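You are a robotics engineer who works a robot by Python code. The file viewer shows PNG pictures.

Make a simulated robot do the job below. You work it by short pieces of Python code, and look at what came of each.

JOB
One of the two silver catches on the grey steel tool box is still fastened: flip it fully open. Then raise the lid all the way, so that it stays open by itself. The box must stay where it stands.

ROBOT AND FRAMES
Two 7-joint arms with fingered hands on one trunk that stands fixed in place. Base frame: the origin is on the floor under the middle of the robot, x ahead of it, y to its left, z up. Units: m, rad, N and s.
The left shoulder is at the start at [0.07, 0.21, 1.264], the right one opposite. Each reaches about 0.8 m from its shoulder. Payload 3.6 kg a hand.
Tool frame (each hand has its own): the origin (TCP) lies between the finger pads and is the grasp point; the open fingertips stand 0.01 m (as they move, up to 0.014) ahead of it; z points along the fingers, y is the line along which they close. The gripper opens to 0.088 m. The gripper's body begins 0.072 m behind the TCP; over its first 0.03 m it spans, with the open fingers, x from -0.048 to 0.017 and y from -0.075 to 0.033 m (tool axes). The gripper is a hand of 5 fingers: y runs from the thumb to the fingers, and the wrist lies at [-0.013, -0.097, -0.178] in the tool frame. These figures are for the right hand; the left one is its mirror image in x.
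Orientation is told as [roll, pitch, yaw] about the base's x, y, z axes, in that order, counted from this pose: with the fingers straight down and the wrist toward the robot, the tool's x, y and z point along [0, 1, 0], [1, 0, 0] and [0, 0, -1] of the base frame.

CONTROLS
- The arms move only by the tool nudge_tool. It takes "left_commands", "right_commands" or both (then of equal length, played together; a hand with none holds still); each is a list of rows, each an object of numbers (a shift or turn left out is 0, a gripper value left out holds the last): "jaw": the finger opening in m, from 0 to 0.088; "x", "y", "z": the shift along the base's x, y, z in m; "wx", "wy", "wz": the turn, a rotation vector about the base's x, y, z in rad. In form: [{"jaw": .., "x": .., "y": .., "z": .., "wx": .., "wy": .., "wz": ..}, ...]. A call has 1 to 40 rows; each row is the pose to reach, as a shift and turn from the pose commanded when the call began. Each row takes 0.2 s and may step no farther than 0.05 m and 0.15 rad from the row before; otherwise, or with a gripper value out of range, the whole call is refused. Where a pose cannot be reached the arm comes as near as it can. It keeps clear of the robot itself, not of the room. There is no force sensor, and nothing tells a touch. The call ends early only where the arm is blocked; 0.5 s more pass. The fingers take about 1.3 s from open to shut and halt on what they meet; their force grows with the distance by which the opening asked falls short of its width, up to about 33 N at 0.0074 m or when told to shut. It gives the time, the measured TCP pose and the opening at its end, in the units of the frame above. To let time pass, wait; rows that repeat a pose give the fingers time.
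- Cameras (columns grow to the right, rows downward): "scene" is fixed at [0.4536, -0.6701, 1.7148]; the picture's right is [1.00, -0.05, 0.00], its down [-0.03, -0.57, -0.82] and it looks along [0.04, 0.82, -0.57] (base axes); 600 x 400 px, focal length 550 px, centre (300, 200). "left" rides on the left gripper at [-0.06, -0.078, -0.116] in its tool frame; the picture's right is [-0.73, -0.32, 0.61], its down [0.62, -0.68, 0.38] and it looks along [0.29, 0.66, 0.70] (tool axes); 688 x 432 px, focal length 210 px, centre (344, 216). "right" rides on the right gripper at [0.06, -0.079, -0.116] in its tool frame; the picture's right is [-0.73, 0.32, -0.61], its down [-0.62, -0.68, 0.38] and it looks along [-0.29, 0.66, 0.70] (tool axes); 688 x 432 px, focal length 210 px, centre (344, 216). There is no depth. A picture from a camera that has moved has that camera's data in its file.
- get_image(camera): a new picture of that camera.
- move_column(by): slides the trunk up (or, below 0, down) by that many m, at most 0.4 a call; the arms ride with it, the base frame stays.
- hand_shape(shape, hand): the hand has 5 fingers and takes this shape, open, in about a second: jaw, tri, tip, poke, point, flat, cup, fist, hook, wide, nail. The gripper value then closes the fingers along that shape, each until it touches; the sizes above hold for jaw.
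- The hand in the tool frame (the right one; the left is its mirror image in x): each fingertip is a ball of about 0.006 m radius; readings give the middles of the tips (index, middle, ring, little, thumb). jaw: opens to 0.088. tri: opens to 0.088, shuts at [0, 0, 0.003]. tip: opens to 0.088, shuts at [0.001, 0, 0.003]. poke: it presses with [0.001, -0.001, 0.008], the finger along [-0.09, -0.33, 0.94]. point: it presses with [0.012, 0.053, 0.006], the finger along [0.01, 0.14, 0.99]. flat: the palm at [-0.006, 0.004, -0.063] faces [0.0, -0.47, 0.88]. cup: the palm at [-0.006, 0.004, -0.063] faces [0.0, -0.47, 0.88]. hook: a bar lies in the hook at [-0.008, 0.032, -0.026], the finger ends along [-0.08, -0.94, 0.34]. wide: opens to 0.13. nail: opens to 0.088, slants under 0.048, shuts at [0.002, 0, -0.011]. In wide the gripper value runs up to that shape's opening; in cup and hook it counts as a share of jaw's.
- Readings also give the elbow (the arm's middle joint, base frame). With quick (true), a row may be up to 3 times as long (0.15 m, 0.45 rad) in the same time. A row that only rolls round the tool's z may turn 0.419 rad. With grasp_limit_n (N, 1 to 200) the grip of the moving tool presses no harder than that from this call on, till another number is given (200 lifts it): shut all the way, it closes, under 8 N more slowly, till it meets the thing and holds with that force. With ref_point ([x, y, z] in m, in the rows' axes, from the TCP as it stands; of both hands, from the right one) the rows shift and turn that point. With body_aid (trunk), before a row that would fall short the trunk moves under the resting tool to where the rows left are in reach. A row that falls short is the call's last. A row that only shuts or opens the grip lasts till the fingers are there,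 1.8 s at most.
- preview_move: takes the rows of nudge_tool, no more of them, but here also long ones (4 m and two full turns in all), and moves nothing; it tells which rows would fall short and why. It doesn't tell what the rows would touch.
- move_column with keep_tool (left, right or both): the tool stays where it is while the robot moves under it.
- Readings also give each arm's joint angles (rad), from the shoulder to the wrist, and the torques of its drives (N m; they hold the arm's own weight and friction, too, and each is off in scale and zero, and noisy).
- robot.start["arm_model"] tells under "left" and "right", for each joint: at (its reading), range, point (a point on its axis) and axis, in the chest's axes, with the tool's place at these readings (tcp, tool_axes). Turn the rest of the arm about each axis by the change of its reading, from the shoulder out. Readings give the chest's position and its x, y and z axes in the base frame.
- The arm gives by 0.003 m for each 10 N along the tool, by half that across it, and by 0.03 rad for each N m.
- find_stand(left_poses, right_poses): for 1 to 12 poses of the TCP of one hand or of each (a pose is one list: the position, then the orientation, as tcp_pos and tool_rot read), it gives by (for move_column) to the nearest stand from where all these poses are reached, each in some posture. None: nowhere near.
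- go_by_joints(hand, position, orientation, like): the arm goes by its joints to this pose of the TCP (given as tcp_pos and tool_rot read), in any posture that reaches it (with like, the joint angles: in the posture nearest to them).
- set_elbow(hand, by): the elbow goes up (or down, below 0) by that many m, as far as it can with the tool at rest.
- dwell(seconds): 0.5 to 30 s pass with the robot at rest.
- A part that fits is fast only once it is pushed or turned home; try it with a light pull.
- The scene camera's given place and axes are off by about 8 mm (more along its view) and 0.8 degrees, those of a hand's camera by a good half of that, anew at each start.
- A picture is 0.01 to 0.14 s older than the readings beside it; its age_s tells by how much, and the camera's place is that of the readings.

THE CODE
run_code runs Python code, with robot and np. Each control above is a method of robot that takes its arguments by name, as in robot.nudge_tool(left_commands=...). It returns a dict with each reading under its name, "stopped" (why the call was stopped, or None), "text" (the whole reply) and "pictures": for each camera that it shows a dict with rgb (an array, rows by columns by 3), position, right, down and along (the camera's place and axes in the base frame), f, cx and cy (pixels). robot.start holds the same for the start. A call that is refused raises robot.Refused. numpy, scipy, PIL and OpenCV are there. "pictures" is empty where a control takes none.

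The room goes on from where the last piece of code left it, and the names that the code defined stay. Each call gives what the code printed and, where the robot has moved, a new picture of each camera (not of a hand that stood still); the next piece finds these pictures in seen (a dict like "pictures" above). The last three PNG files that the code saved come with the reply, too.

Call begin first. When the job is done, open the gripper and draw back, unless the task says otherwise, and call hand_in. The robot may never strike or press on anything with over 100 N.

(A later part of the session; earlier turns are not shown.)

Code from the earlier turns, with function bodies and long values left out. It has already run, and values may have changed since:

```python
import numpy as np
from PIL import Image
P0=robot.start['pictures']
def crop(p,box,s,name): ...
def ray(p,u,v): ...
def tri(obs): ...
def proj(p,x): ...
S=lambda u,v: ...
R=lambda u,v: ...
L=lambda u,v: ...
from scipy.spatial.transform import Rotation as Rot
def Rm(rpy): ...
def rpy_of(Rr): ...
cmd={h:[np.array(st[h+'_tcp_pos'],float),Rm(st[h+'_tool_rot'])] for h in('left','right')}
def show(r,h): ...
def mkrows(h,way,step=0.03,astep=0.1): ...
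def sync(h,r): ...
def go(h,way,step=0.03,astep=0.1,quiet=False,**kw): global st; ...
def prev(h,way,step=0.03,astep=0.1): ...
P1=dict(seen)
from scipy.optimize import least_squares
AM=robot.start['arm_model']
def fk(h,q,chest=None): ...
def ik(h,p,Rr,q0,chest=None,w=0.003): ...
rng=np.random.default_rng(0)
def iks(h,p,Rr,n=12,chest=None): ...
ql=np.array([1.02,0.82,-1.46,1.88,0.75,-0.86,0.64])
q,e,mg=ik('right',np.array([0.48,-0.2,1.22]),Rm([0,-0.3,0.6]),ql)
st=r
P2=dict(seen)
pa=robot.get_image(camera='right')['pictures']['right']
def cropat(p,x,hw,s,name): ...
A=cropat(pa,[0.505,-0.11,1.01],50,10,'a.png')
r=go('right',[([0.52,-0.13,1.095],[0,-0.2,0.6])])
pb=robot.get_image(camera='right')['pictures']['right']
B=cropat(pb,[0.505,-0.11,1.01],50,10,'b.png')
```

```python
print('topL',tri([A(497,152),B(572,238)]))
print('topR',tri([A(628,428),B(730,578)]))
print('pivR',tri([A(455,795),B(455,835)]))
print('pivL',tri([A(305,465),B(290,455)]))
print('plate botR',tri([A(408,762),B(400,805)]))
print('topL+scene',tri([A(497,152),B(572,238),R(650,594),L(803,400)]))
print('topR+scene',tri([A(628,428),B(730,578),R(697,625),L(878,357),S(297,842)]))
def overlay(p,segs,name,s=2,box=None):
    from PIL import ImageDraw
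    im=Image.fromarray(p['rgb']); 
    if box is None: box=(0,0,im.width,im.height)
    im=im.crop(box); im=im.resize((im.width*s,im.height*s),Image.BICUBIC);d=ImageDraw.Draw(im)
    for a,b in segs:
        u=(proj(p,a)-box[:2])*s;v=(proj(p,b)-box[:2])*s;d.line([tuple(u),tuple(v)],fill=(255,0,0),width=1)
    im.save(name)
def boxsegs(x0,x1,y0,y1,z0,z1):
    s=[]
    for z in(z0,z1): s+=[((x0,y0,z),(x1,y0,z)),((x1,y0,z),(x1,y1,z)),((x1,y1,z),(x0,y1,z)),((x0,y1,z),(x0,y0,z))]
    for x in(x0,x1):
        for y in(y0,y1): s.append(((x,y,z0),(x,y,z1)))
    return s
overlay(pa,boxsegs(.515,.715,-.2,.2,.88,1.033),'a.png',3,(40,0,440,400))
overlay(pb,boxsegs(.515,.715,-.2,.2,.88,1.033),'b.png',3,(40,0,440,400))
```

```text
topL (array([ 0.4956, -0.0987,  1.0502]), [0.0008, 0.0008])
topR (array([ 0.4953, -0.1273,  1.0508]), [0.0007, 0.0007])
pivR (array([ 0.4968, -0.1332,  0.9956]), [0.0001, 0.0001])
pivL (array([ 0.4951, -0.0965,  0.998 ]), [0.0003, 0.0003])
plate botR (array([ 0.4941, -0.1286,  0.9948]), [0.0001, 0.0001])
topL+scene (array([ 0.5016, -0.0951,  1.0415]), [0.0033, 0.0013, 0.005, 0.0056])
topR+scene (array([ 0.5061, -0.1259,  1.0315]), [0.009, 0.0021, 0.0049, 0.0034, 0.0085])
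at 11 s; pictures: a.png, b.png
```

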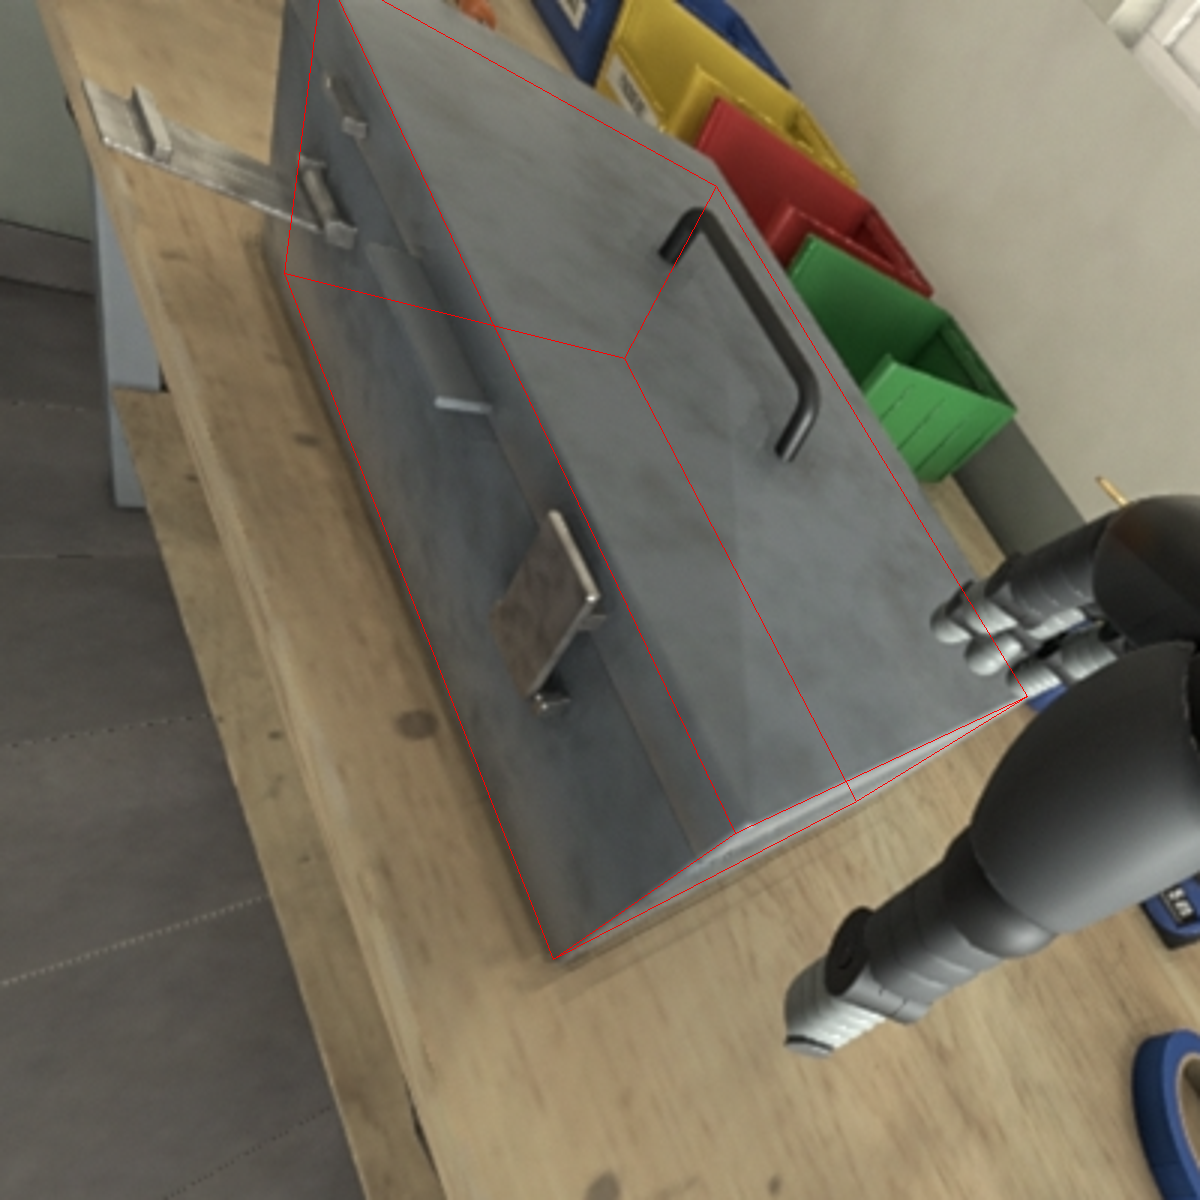

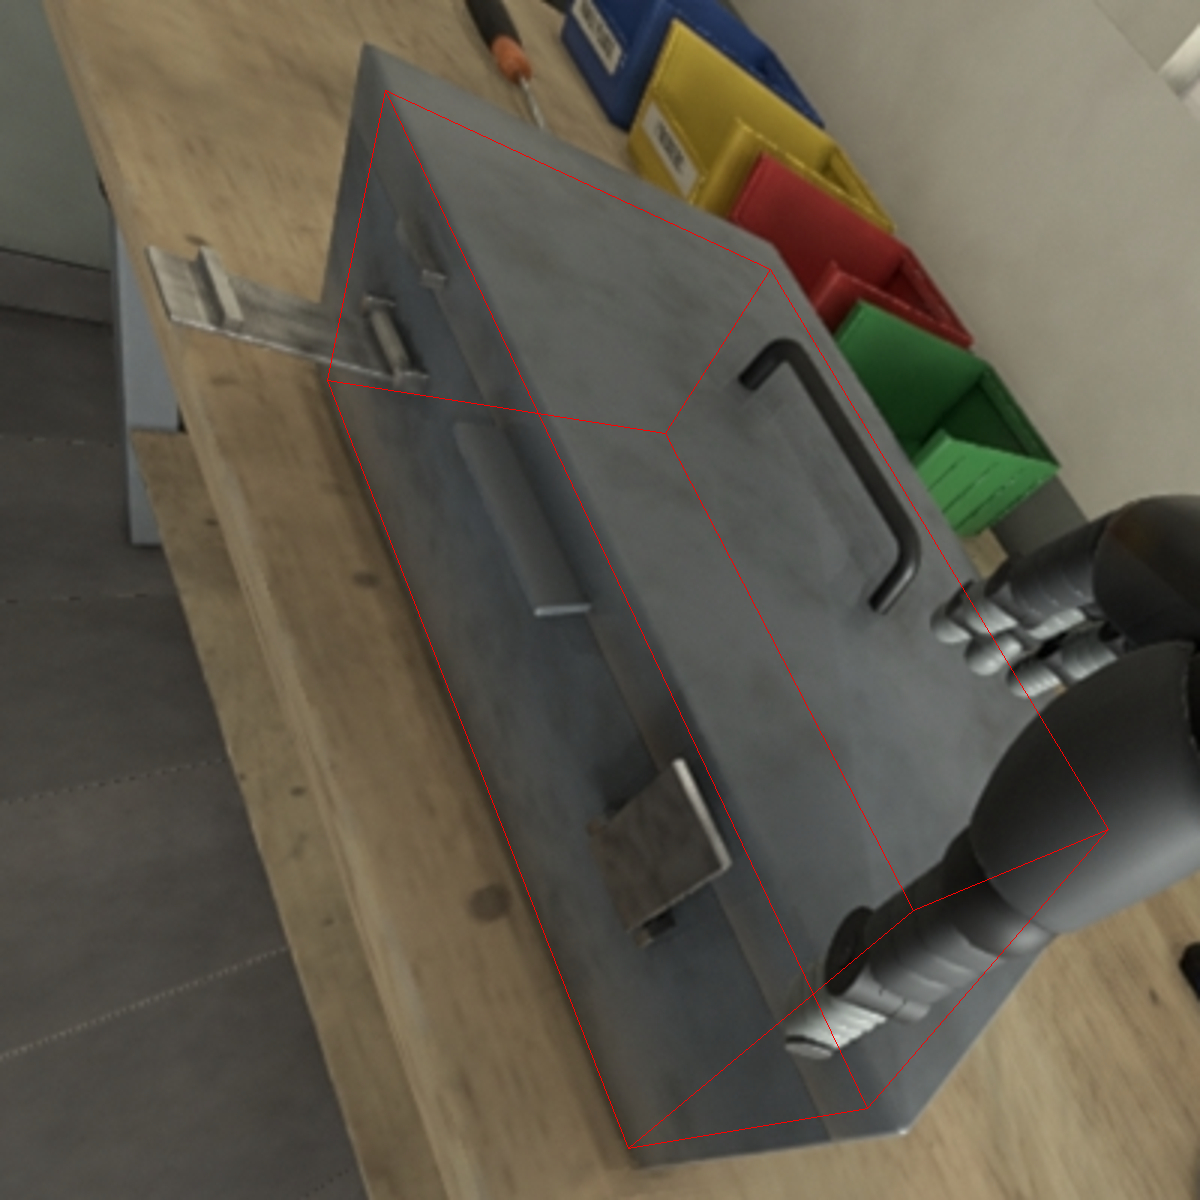

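```python
import os,glob
print(os.getcwd(),os.listdir('.'))
for n,p in [('pa',pa),('pb',pb),('seen',seen['right']),('P2',P2['right']),('P1',P1['right'])]:
    print(n,{a:b for a,b in p.items() if a!='rgb'})
crop(seen['right'],(40,0,440,400),3,'a.png')
crop(P2['right'],(80,80,360,360),4,'b.png')
crop(P1['right'],(0,20,320,300),4,'c.png')
```

```text
/workdir/runs/start0 ['now.json', '.link', '.new', 'a.png', '.mark', 'c.png', '.shown', 'printed.txt', 'pics', 'b.png']
pa {'position': array([ 0.4039, -0.2163,  1.1948]), 'right': array([ 0.5713, -0.4886,  0.6594]), 'down': array([-0.1355, -0.8486, -0.5114]), 'along': array([ 0.8095,  0.2028, -0.5511]), 'f': 209.5, 'cx': 344.0, 'cy': 216.0, 'age_s': 0.11}
pb {'position': array([ 0.4037, -0.1354,  1.1944]), 'right': array([ 0.5711, -0.4864,  0.6613]), 'down': array([-0.1362, -0.8506, -0.508 ]), 'along': array([ 0.8094,  0.2   , -0.552 ]), 'f': 209.5, 'cx': 344.0, 'cy': 216.0, 'age_s': 0.108}
seen {'position': array([ 0.4037, -0.1354,  1.1944]), 'right': array([ 0.5711, -0.4864,  0.6613]), 'down': array([-0.1362, -0.8506, -0.508 ]), 'along': array([ 0.8094,  0.2   , -0.552 ]), 'f': 209.5, 'cx': 344.0, 'cy': 216.0, 'age_s': 0.108}
P2 {'position': array([ 0.355 , -0.2118,  1.3063]), 'right': array([ 0.517 , -0.5277,  0.674 ]), 'down': array([-0.0918, -0.817 , -0.5694]), 'along': array([ 0.851 ,  0.2325, -0.4708]), 'f': 209.5, 'cx': 344.0, 'cy': 216.0, 'age_s': 0.115}
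P1 {'position': array([ 0.2982, -0.1718,  1.3453]), 'right': array([ 0.1752, -0.7262,  0.6648]), 'down': array([-0.5716, -0.6249, -0.5318]), 'along': array([ 0.8016, -0.2868, -0.5245]), 'f': 209.5, 'cx': 344.0, 'cy': 216.0, 'age_s': 0.108}
at 11 s; pictures: a.png, b.png, c.png
```

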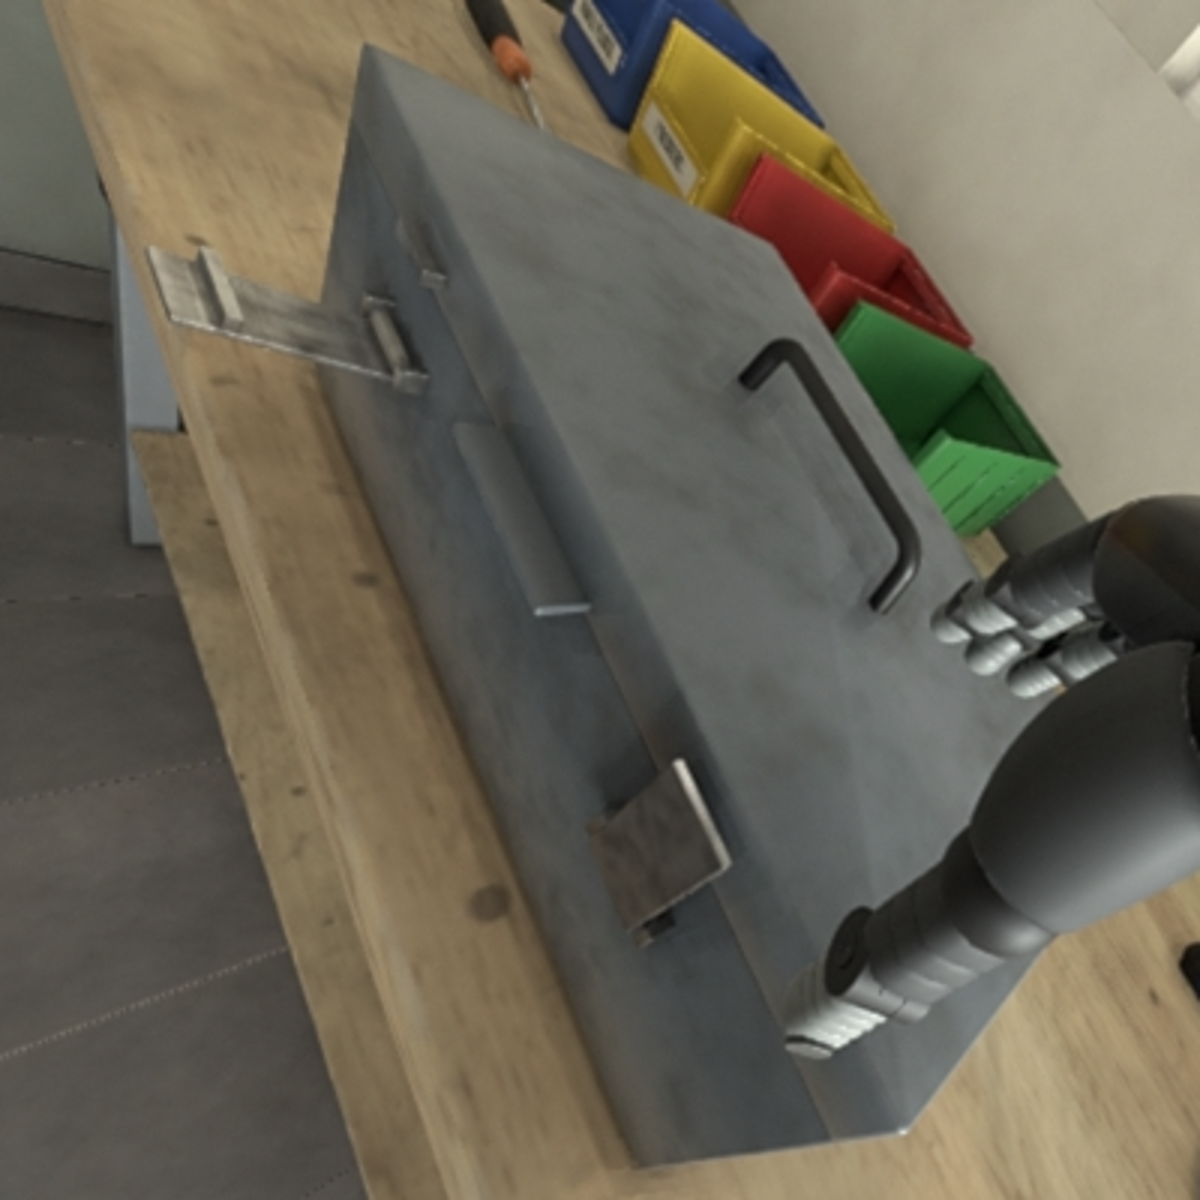

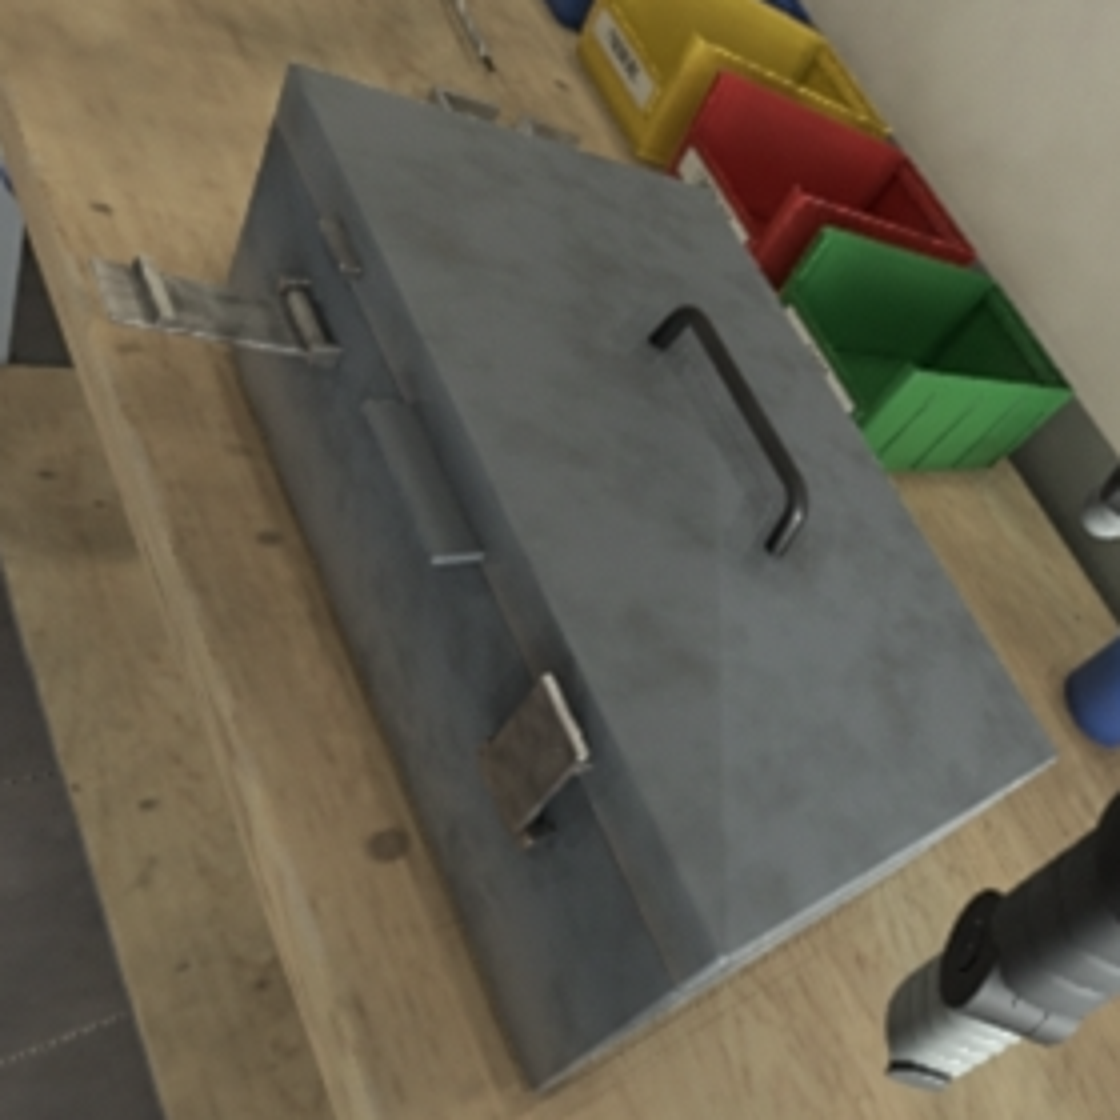

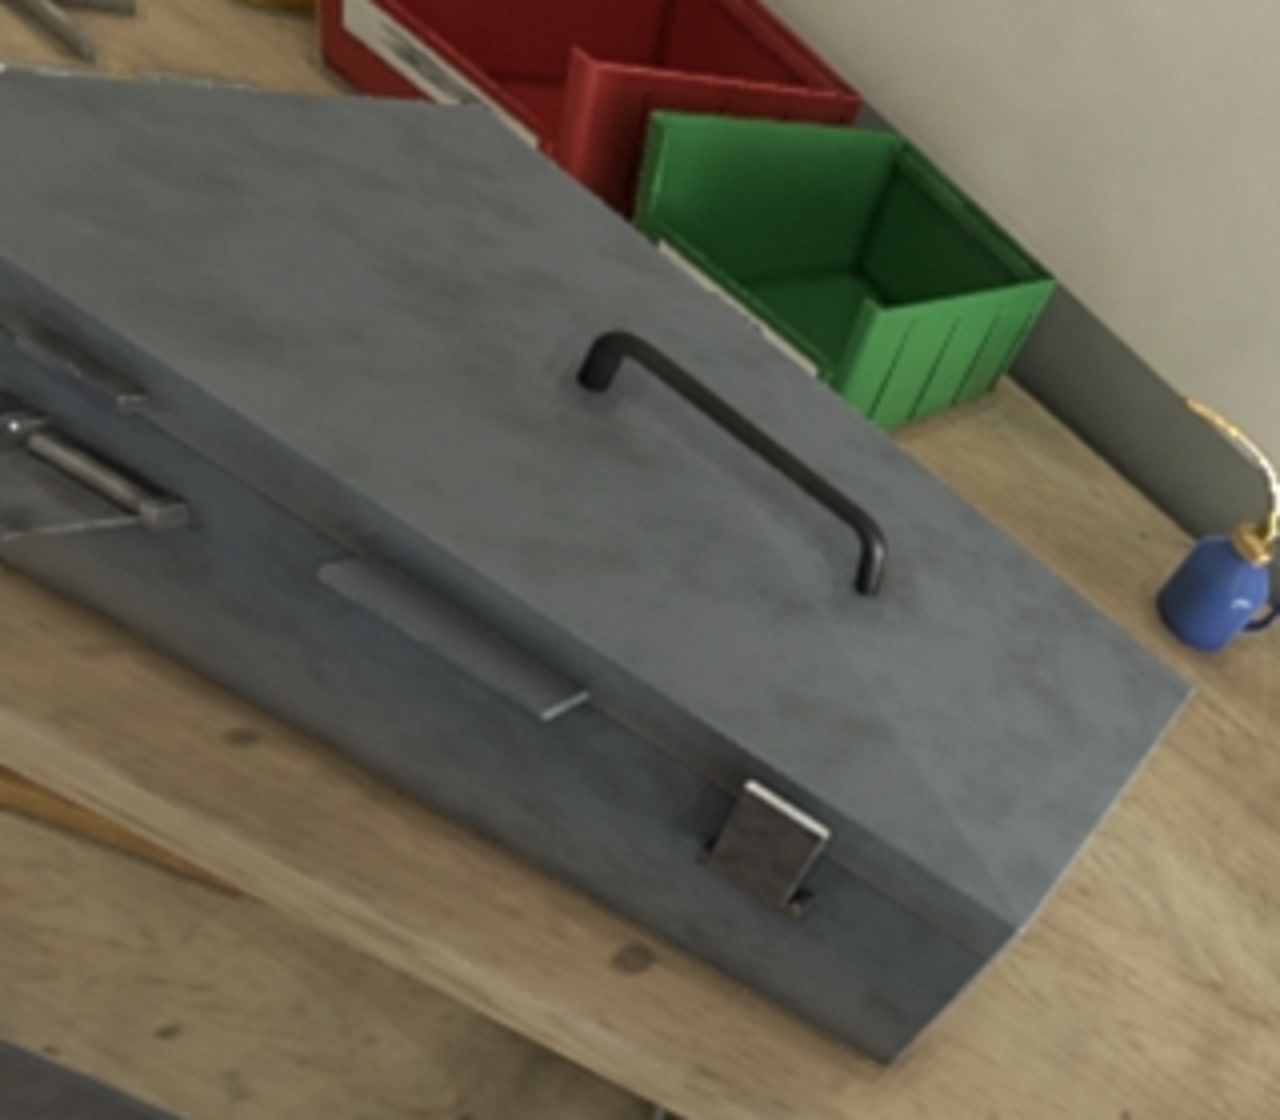

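```python
views={'S':(P0['scene'],'s'),'R':(P0['right'],'r'),'L':(P0['left'],'l'),'pa':(pa,'r'),'pb':(pb,'r'),'P2':(P2['right'],'r'),'P1':(P1['right'],'r')}
cv={'S':lambda u,v:(260+u/5,200+v/5),'R':lambda u,v:(40+u/4,70+v/4),'L':lambda u,v:(380+u/4,90+v/4),
'pa':lambda u,v:(40+u/3,v/3),'pb':lambda u,v:(40+u/3,v/3),'P2':lambda u,v:(80+u/4,80+v/4),'P1':lambda u,v:(u/4,20+v/4)}
O={'FL':{'S':(258,148),'R':(65,182),'L':(218,747),'pb':(366,43),'P2':(291,64)},
'BL':{'S':(757,141),'R':(458,64),'L':(43,497),'pb':(771,243),'P2':(711,187),'pa':(711,158),'P1':(482,104)},
'FR':{'R':(820,690),'L':(1040,217),'pb':(905,1131),'P2':(724,962),'pa':(737,836),'P1':(1020,929)},
'BR':{'R':(985,487),'L':(604,56),'P2':(1057,758),'P1':(1194,688)},
'FRbot':{'R':(768,748),'L':(940,398),'pb':(637,1168),'P2':(540,1093),'P1':(888,1066),'pa':(557,963)},
'h1':{'S':(553,383),'R':(543,296),'L':(312,460),'pb':(748,382),'pa':(668,256),'P2':(659,341),'P1':(594,381)},
'h2':{'S':(610,641),'R':(730,433),'L':(512,315),'pb':(879,605),'pa':(786,453),'P2':(776,547),'P1':(868,587)},
'cL':{'R':(650,595),'L':(803,402),'pb':(679,764),'pa':(554,513),'P2':(548,678),'P1':(753,786)},
'cR':{'S':(297,842),'R':(695,626),'L':(876,358),'pb':(727,863),'pa':(594,596),'P2':(584,757),'P1':(826,834)},
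'pivR':{'S':(288,942),'R':(683,658),'L':(858,402),'pb':(644,940),'pa':(542,707),'P2':(531,840),'P1':(795,908)},
'oL':{'S':(98,375),'R':(122,435),'L':(445,790),'pb':(148,248),'pa':(83,81),'P2':(93,260)},
'oR':{'S':(100,435),'R':(182,472),'L':(492,760),'pb':(170,320),'pa':(104,142),'P2':(110,320)},
'opivR':{'pb':(400,383),'pa':(333,237),'P2':(312,357),'P1':(150,515)},
'tabRo':{'S':(243,635),'R':(528,548),'L':(672,515),'pb':(537,611),'pa':(437,403),'P2':(434,560),'P1':(544,716)},
'tabRi':{'R':(551,533),'pb':(588,607),'pa':(490,409),'P2':(482,556),'P1':(586,695)},
'tabLo':{'S':(235,484),'R':(402,462),'L':(522,597),'pb':(453,427),'pa':(366,247),'P2':(363,403),'P1':(319,572)},
'knot':{'S':(250,998),'R':(601,673),'L':(740,538),'pb':(489,903),'pa':(415,724),'P2':(387,845),'P1':(633,959)},
'knot2':{'S':(234,662),'R':(371,528),'pb':(366,579),'pa':(306,440),'P2':(269,538),'P1':(242,738)},
}
names=list(O); vn=list(views)
X0=np.array([tri([(views[v][0],*cv[v](*uv)) for v,uv in O[n].items()])[0] for n in names])
def corr(p,e):
    M=np.array([p['right'],p['down'],p['along']]).T
    M2=M@Rot.from_rotvec(e[3:6]).as_matrix()
    q=dict(p);q['position']=p['position']+M@e[:3];q['right'],q['down'],q['along']=M2.T;return q
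def projk(p,x,k,fs):
    d=np.array(x)-p['position'];z=d@p['along'];a=np.array([d@p['right'],d@p['down']])/z
    return np.array([p['cx'],p['cy']])+p['f']*(1+fs)*a*(1+k*(a@a))
def fit(usek):
    def unpack(z):
        return z[:3*len(names)].reshape(-1,3),dict(zip('srl',z[3*len(names):3*len(names)+18].reshape(3,6))),z[3*len(names)+18:-2].reshape(-1,6),z[-2],z[-1]
    def f(z):
        X,E,V,k,fs=unpack(z);res=[]
        cams={v:corr(views[v][0],E[views[v][1]]+V[i]) for i,v in enumerate(vn)}
        for n,x in zip(names,X):
            for v,uv in O[n].items():
                res+=list((projk(cams[v],x,k*(v!='S'),fs*(v!='S'))-cv[v](*uv))/0.5)
        for c in 'srl':
            s=1 if c=='s' else .6
            res+=list(E[c][:3]/(0.006*s))+list(E[c][3:]/(0.01*s))
        res+=list((V[:,:3]/0.0007).ravel())+list((V[:,3:]/0.002).ravel())
        res+=[k/(0.1 if usek else 1e-6),fs/(0.05 if usek else 1e-6)]
        return np.array(res)
    s=least_squares(f,np.r_[X0.ravel(),np.zeros(18+6*len(vn)+2)],loss='soft_l1',x_scale=0.01)
    X,E,V,k,fs=unpack(s.x);print('cost',s.cost,'k',k,'fs',fs);print(E);print(V)
    for n,x in zip(names,X):print(n,x)
    return dict(zip(names,X)),E,k,fs
F0=fit(False);F1=fit(True)
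```

```text
cost 91.79488404615039 k -2.1543011821649106e-10 fs -2.2835819506970088e-11
{'s': array([-0.0098, -0.0143,  0.0066, -0.0064,  0.0009, -0.0153]), 'r': array([-0.0016,  0.0005,  0.0044,  0.0005,  0.0019,  0.0129]), 'l': array([ 0.0027,  0.0012, -0.0068, -0.0034,  0.0024, -0.0005])}
[[-0.0001 -0.0001  0.0001 -0.0002  0.     -0.0003]
 [ 0.0002 -0.     -0.0002 -0.     -0.0004  0.0002]
 [ 0.0001  0.     -0.0001 -0.0003  0.0003 -0.0001]
 [ 0.0001 -0.     -0.0002  0.0002 -0.0006  0.0008]
 [-0.0006  0.0002 -0.0001  0.0002 -0.0006 -0.0003]
 [ 0.0003  0.0001  0.0004  0.0001  0.0023  0.    ]
 [-0.0002 -0.0002  0.0003 -0.0004  0.0002 -0.    ]]
FL [0.5094 0.1957 1.0479]
BL [0.705  0.1955 1.0494]
FR [ 0.51   -0.2003  1.0451]
BR [ 0.7056 -0.2002  1.046 ]
FRbot [ 0.5087 -0.1995  0.9013]
h1 [0.6077 0.0578 1.0497]
h2 [ 0.6081 -0.0614  1.0496]
cL [ 0.4982 -0.0971  1.0471]
cR [ 0.4984 -0.1252  1.0466]
pivR [ 0.4993 -0.1306  0.9932]
oL [0.4456 0.1199 0.9972]
oR [0.4458 0.0946 0.9939]
opivR [0.5031 0.0947 0.9841]
tabRo [ 0.4922 -0.0357  1.0259]
tabRi [ 0.5068 -0.0361  1.0263]
tabLo [0.4931 0.0341 1.0248]
knot [ 0.4948 -0.0873  0.9008]
knot2 [0.4962 0.0637 0.8998]
cost 91.61521566909667 k -0.0013057148514041238 fs -0.0032425875690387266
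{'s': array([-0.0096, -0.0142,  0.005 , -0.0058,  0.0005, -0.0155]), 'r': array([-0.0018,  0.0004,  0.0049,  0.0003,  0.0033,  0.0132]), 'l': array([ 0.0024,  0.0012, -0.0059, -0.0036,  0.0015, -0.0005])}
[[-0.0001 -0.0001  0.0001 -0.0002  0.     -0.0003]
 [ 0.0002 -0.     -0.0002 -0.     -0.0003  0.0001]
 [ 0.0001  0.     -0.0001 -0.0004  0.0002 -0.0001]
 [ 0.0001  0.     -0.0002 -0.0001 -0.0006  0.0008]
 [-0.0006  0.0001 -0.0001  0.0003 -0.0008 -0.0002]
 [ 0.0003  0.      0.0004  0.0003  0.0023 -0.    ]
 [-0.0002 -0.0002  0.0003 -0.0005  0.0004  0.    ]]
FL [0.5092 0.1964 1.0481]
BL [0.7052 0.1962 1.0497]
FR [ 0.5099 -0.2003  1.0452]
BR [ 0.706  -0.2005  1.046 ]
FRbot [ 0.5085 -0.1995  0.9014]
h1 [0.6079 0.0582 1.0498]
h2 [ 0.6084 -0.0613  1.0496]
cL [ 0.4982 -0.0969  1.0471]
cR [ 0.4984 -0.1251  1.0466]
pivR [ 0.4993 -0.1305  0.9932]
oL [0.4455 0.1204 0.9972]
oR [0.4456 0.095  0.9938]
opivR [0.5031 0.0952 0.984 ]
tabRo [ 0.4922 -0.0355  1.0259]
tabRi [ 0.5069 -0.0359  1.0263]
tabLo [0.4931 0.0345 1.0248]
knot [ 0.4948 -0.0872  0.9006]
knot2 [0.4962 0.0643 0.8994]
at 11 s; pictures: none, as the robot has not moved
```

```python
Er=F0[1]['r'];Es=F0[1]['s'];El=F0[1]['l']
def tipw(r,h,i=0):
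    return np.array(r[h+'_tcp_pos'])+Rm(r[h+'_tool_rot'])@np.array(r[h+'_fingertips'][i])
for i in range(5): print(i,(proj(corr(pb,Er),tipw(st,'right',i))-[40,0])*3,(proj(pb,tipw(st,'right',i))-[40,0])*3)
r=go('right',[([0.48,-0.14,1.13],[0,-0.1,0.5])])
r=robot.hand_shape(shape='point',hand='right');st=r
print(r['right_fingertips'],r['right_opening'],tipw(r,'right'))
```

```text
0 [948.6359 611.5513] [943.8165 614.283 ]
1 [979.0509 640.9374] [973.3517 643.2714]
2 [1019.9523  669.1468] [1012.9955  671.3224]
3 [1093.2937  681.1855] [1084.0692  684.0451]
4 [818.4841 989.6695] [810.4806 977.703 ]
t 11.5 stopped None right [ 0.482  -0.1392  1.13  ] [-0.001 -0.102  0.502] open 0.0877
  q [0.902, 0.988, -1.127, 2.178, 0.752, -1.049, 0.695] tq [10.81, 2.99, 5.81, 2.45, -0.29, 0.4, 0.02] elb [0.228, -0.4498, 1.2838]
  err [0.002  0.0008 0.    ]
[[0.0123, 0.0542, 0.0002], [-0.0088, -0.0059, -0.0474], [-0.0206, -0.0082, -0.0468], [-0.0318, -0.0098, -0.0525], [0.0164, 0.0281, -0.023]] 0.0002 [ 0.5224 -0.1026  1.1363]
at 13 s; pictures: scene, right
```

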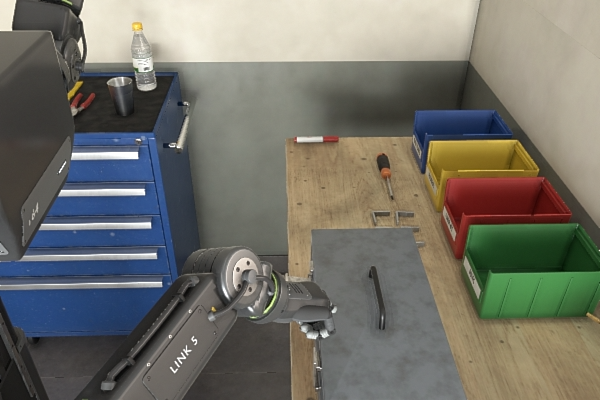

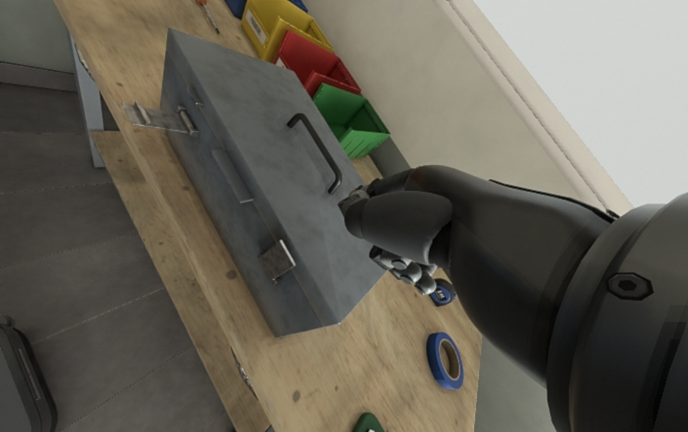

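```python
P3=dict(seen)
r=robot.hand_shape(shape='poke',hand='right');st=r
print(r['right_fingertips'],r['right_opening'],tipw(r,'right'))
pc=robot.get_image(camera='right')['pictures']['right']
crop(pb,(335,180,415,260),12,'a.png')
crop(pb,(285,300,365,380),12,'b.png')
crop(pc,(260,160,460,340),5,'c.png')
print([proj(corr(pc,Er),tipw(st,'right',i)) for i in range(5)])
```

```text
[[0.0003, 0.0109, 0.0051], [-0.0075, -0.0035, -0.0385], [-0.0216, -0.0054, -0.0407], [-0.0322, -0.0072, -0.0458], [0.0298, 0.0337, -0.0259]] 0.0002 [ 0.4908 -0.1337  1.1272]
[array([344.7952, 247.1596]), array([394.5665, 252.8067]), array([413.7414, 268.6268]), array([433.3329, 279.7728]), array([351.2162, 181.2335])]
at 15 s; pictures: scene, a.png, b.png, c.png
```

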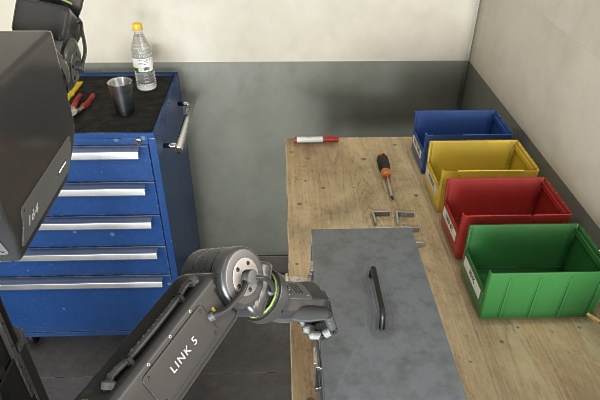

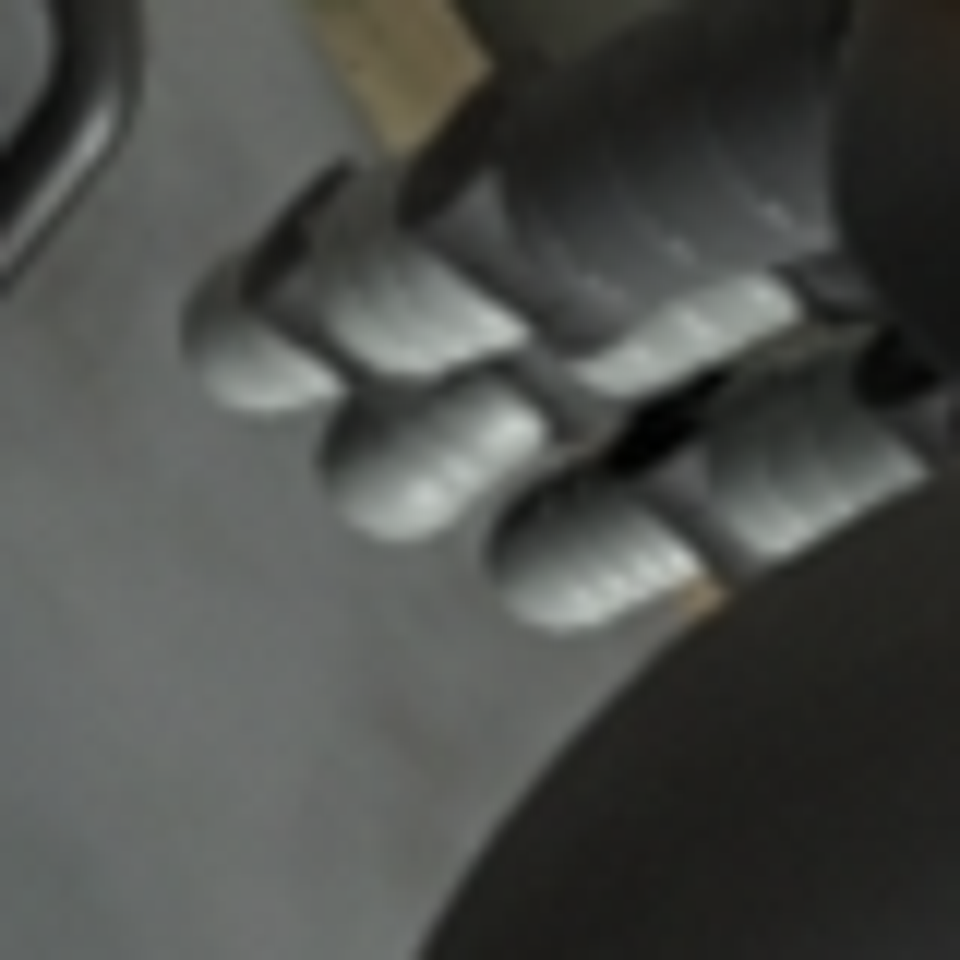

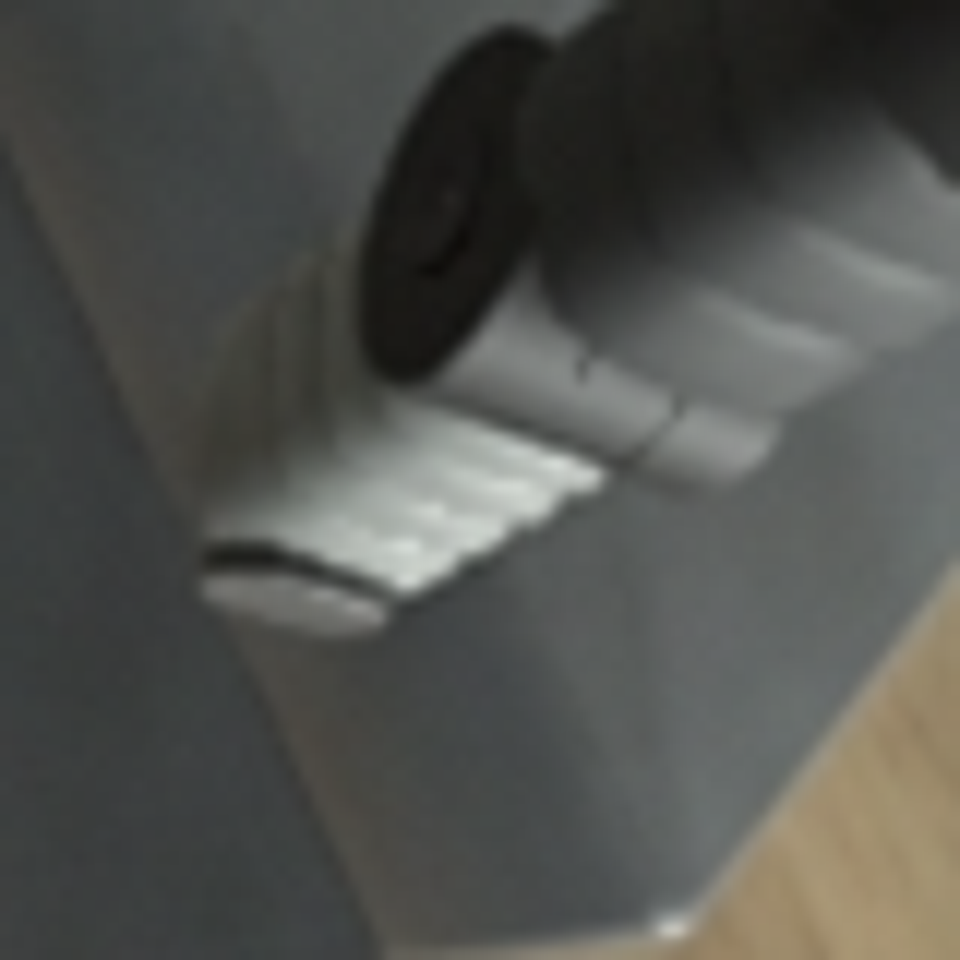

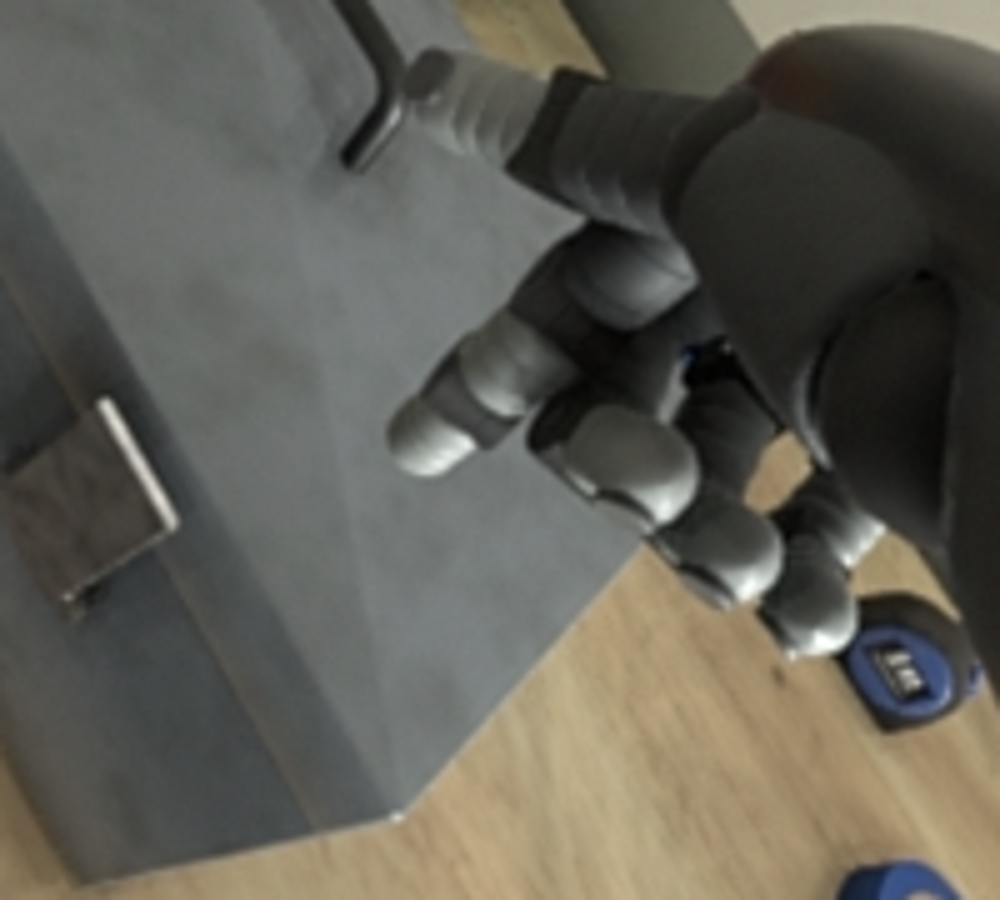

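```python
TIP=np.array(st['right_fingertips'][0])
def tcp_for(tip,rpy,T=None): return np.array(tip)-Rm(rpy)@(TIP if T is None else T)
ori=[0,-0.25,0.45]
def look(name='a.png',ctr=None,hw=55,s=9,h='right'):
    p=robot.get_image(camera=h)['pictures'][h]; pcx=corr(p,Er if h=='right' else El)
    c=tipw(st,h) if ctr is None else ctr
    f=cropat(pcx,c,hw,s,name); return pcx,f
prev('right',[(tcp_for([0.5045,-0.111,1.064],ori),ori),(tcp_for([0.5,-0.111,1.04],ori),ori),(tcp_for([0.465,-0.111,1.03],ori),ori),(tcp_for([0.452,-0.111,0.99],ori),ori)])
r=go('right',[(tcp_for([0.5045,-0.111,1.09],ori),ori),(tcp_for([0.5045,-0.111,1.064],ori),ori)],step=0.015)
r=robot.dwell(seconds=0.5);st=r
print(tipw(r,'right'),r['right_fingertips'][0])
pd,D=look('a.png')
for n in ['cL','cR','pivR','FR']: print(n,proj(pd,F0[0][n]))
print('tip',proj(pd,tipw(r,'right')))
crop(robot.get_image(camera='scene')['pictures']['scene'],(270,300,370,400),9,'b.png')
```

```text
every row is in reach
right fingertips at the last pose, as now bent (base frame): [[0.452, -0.111, 0.99], [0.434, -0.129, 1.028], [0.436, -0.142, 1.03], [0.439, -0.153, 1.035], [0.453, -0.079, 1.026]]
t 16.5 stopped None right [ 0.4952 -0.1155  1.0682] [-0.003 -0.244  0.45 ] open 0.0002
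  q [0.703, 0.89, -1.164, 2.082, 0.33, -0.883, 0.88] tq [9.65, 3.23, 5.32, 3.17, -0.46, 0.46, 0.1] elb [0.2171, -0.4301, 1.2389]
  err [0.0012 0.0009 0.002 ]
[ 0.4797 -0.1169  1.0689] [0.0053, -0.014, -0.0041]
a.png (282, 213, 392, 323) 9
cL [315.436 247.563]
cR [336.8966 278.2845]
pivR [302.0074 306.5651]
FR [400.3978 352.4014]
tip [337.3924 268.2612]
at 17 s; pictures: scene, right, a.png, b.png
```

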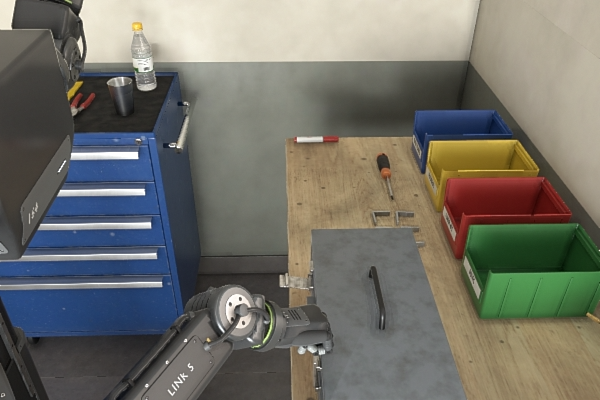

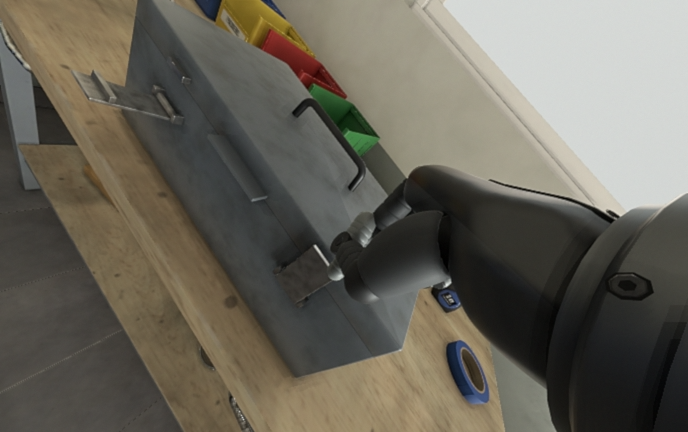

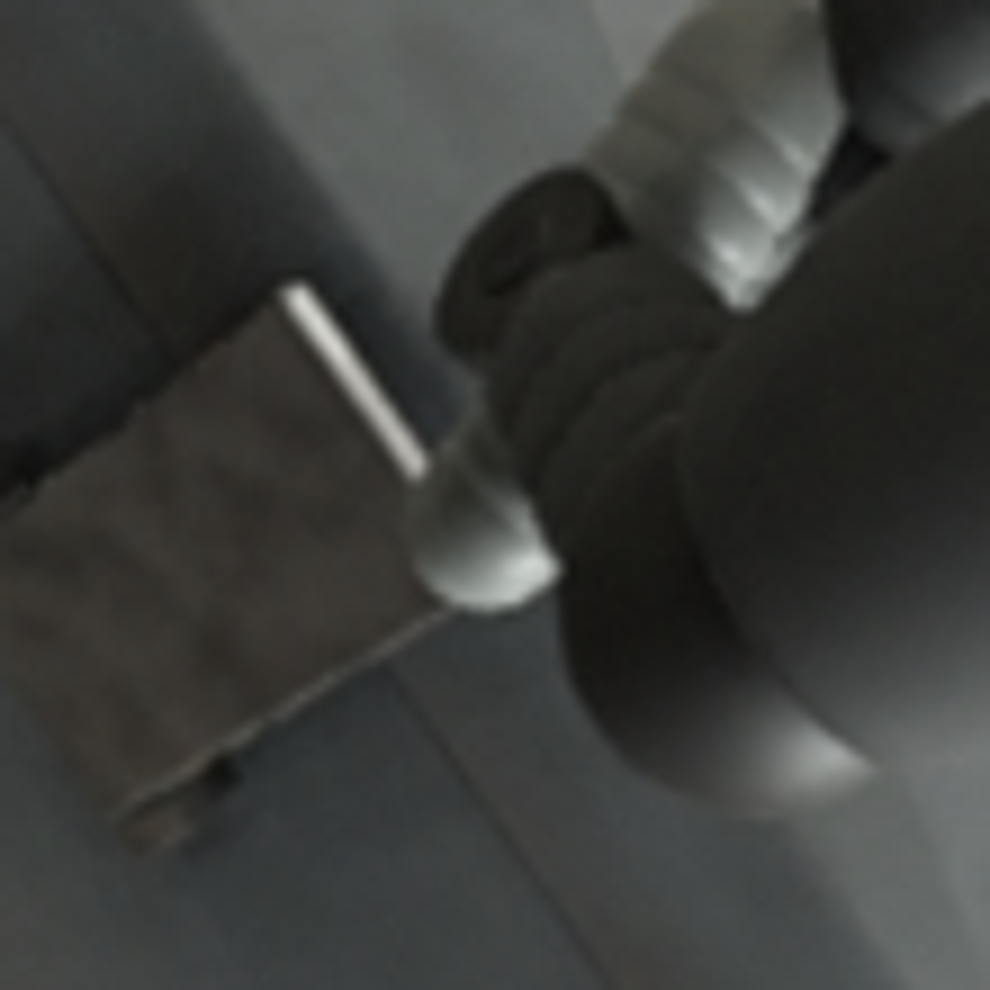

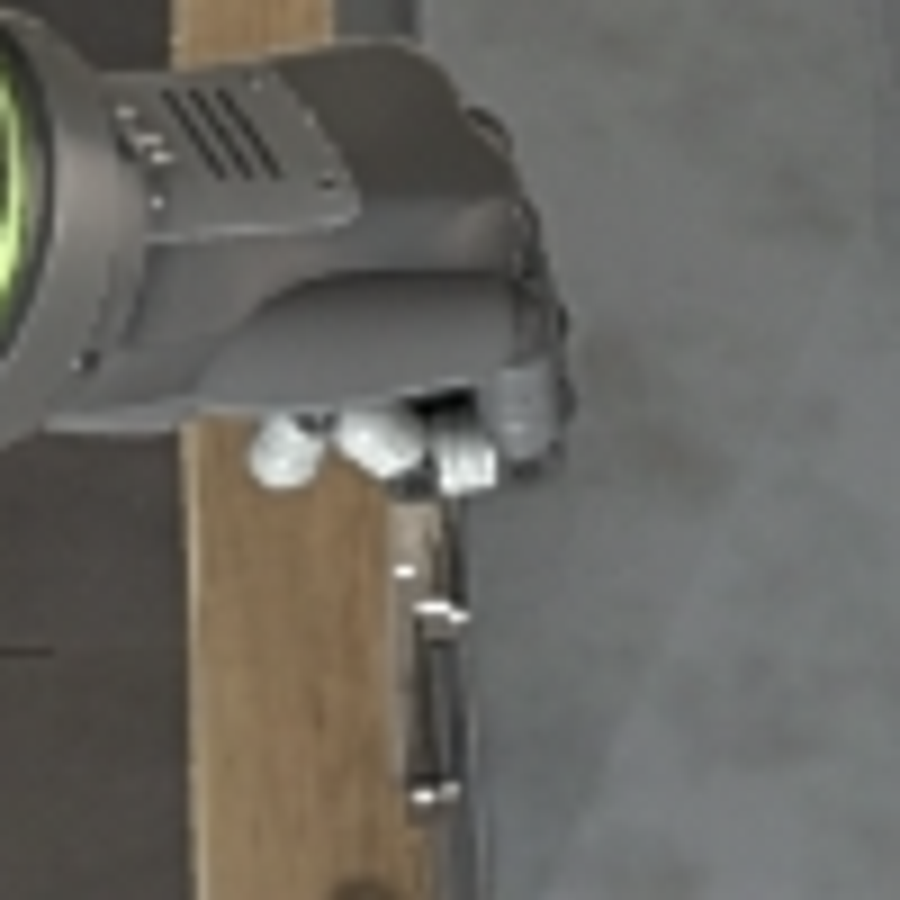

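```python
print(st['text'])
r=robot.dwell(seconds=1.5);st=r
print(r['right_fingertips'],r['right_opening'],r['right_shape'])
```

```text
clock: 17.0
left_tcp_pos: [0.4463, 0.1873, 1.5421]
left_tool_rot: [0.0, 0.0, 0.0]
left_opening: 0.0877
left_shape: jaw
left_fingertips: [[-0.0057, 0.0493, 0.0026], [0.0089, 0.0501, 0.0027], [0.0229, 0.0506, -0.0001], [0.0357, 0.0482, -0.0161], [0.0006, -0.0498, 0.0007]]
left_joint angles: [-0.178, 2.471, 0.838, 1.747, 2.107, -1.299, 0.787]
left_joint torques: [6.8, 4.64, 2.6, -4.92, -0.39, 0.61, 0.0]
left_elbow: [0.1376, 0.384, 1.6419]
right_tcp_pos: [0.4951, -0.1153, 1.0683]
right_tool_rot: [-0.003, -0.246, 0.45]
right_opening: 0.0002
right_shape: poke
right_fingertips: [[0.0053, -0.014, -0.0041], [-0.0082, -0.0022, -0.0388], [-0.0207, -0.0058, -0.0463], [-0.0317, -0.0064, -0.0521], [0.0131, 0.006, -0.0332]]
right_joint angles: [0.703, 0.89, -1.164, 2.084, 0.33, -0.883, 0.88]
right_joint torques: [10.41, 3.8, 5.27, 3.31, -0.39, 0.41, 0.06]
right_elbow: [0.2171, -0.4301, 1.2389]
trunk travel left (down, up): [-0.93, 0.01]
chest position: [0.0027, -0.0009, 1.3946]
chest axes: [[1.0, 0.0, -0.0021], [0.0, 1.0, 0.0001], [0.0021, -0.0001, 1.0]]
[[0.0053, -0.014, -0.0041], [-0.0082, -0.0022, -0.0388], [-0.0207, -0.0058, -0.0463], [-0.0317, -0.0064, -0.0521], [0.0131, 0.006, -0.0332]] 0.0002 poke
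at 18 s; pictures: scene
```

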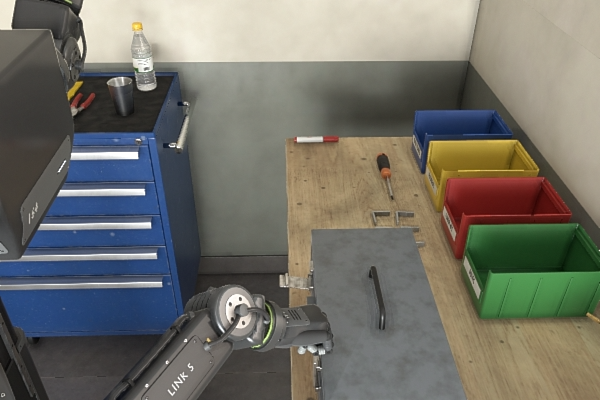

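```python
p=cmd['right'][0].copy()
r=go('right',[(p+[0,0,0.03],None)])
print(r['right_fingertips'])
r=robot.nudge_tool(right_commands=[{'jaw':0.088}]*5);st=r
print(r['right_fingertips'],r['right_opening'])
r=robot.dwell(seconds=1.0);st=r
print(r['right_fingertips'],r['right_opening'])
pd,D=look('a.png',hw=90,s=5)
```

```text
t 19.2 stopped None right [ 0.4955 -0.1165  1.0967] [-0.003 -0.246  0.45 ] open 0.0002
  q [0.752, 0.913, -1.141, 2.14, 0.403, -0.942, 0.86] tq [10.64, 3.86, 5.5, 3.02, -0.34, 0.4, 0.03] elb [0.2205, -0.4327, 1.2491]
  err [ 0.0015 -0.0001  0.0005]
[[0.0053, -0.014, -0.0041], [-0.0082, -0.0022, -0.0388], [-0.0207, -0.0058, -0.0463], [-0.0317, -0.0064, -0.0521], [0.0131, 0.006, -0.0332]]
[[0.0053, -0.014, -0.0041], [-0.0082, -0.0022, -0.0388], [-0.0207, -0.0058, -0.0463], [-0.0317, -0.0064, -0.0521], [0.0131, 0.006, -0.0332]] 0.0002
[[0.0053, -0.014, -0.0041], [-0.0082, -0.0022, -0.0388], [-0.0207, -0.0058, -0.0463], [-0.0317, -0.0064, -0.0521], [0.0131, 0.006, -0.0332]] 0.0002
a.png (247, 177, 427, 357) 5
at 21 s; pictures: scene, right, a.png
```

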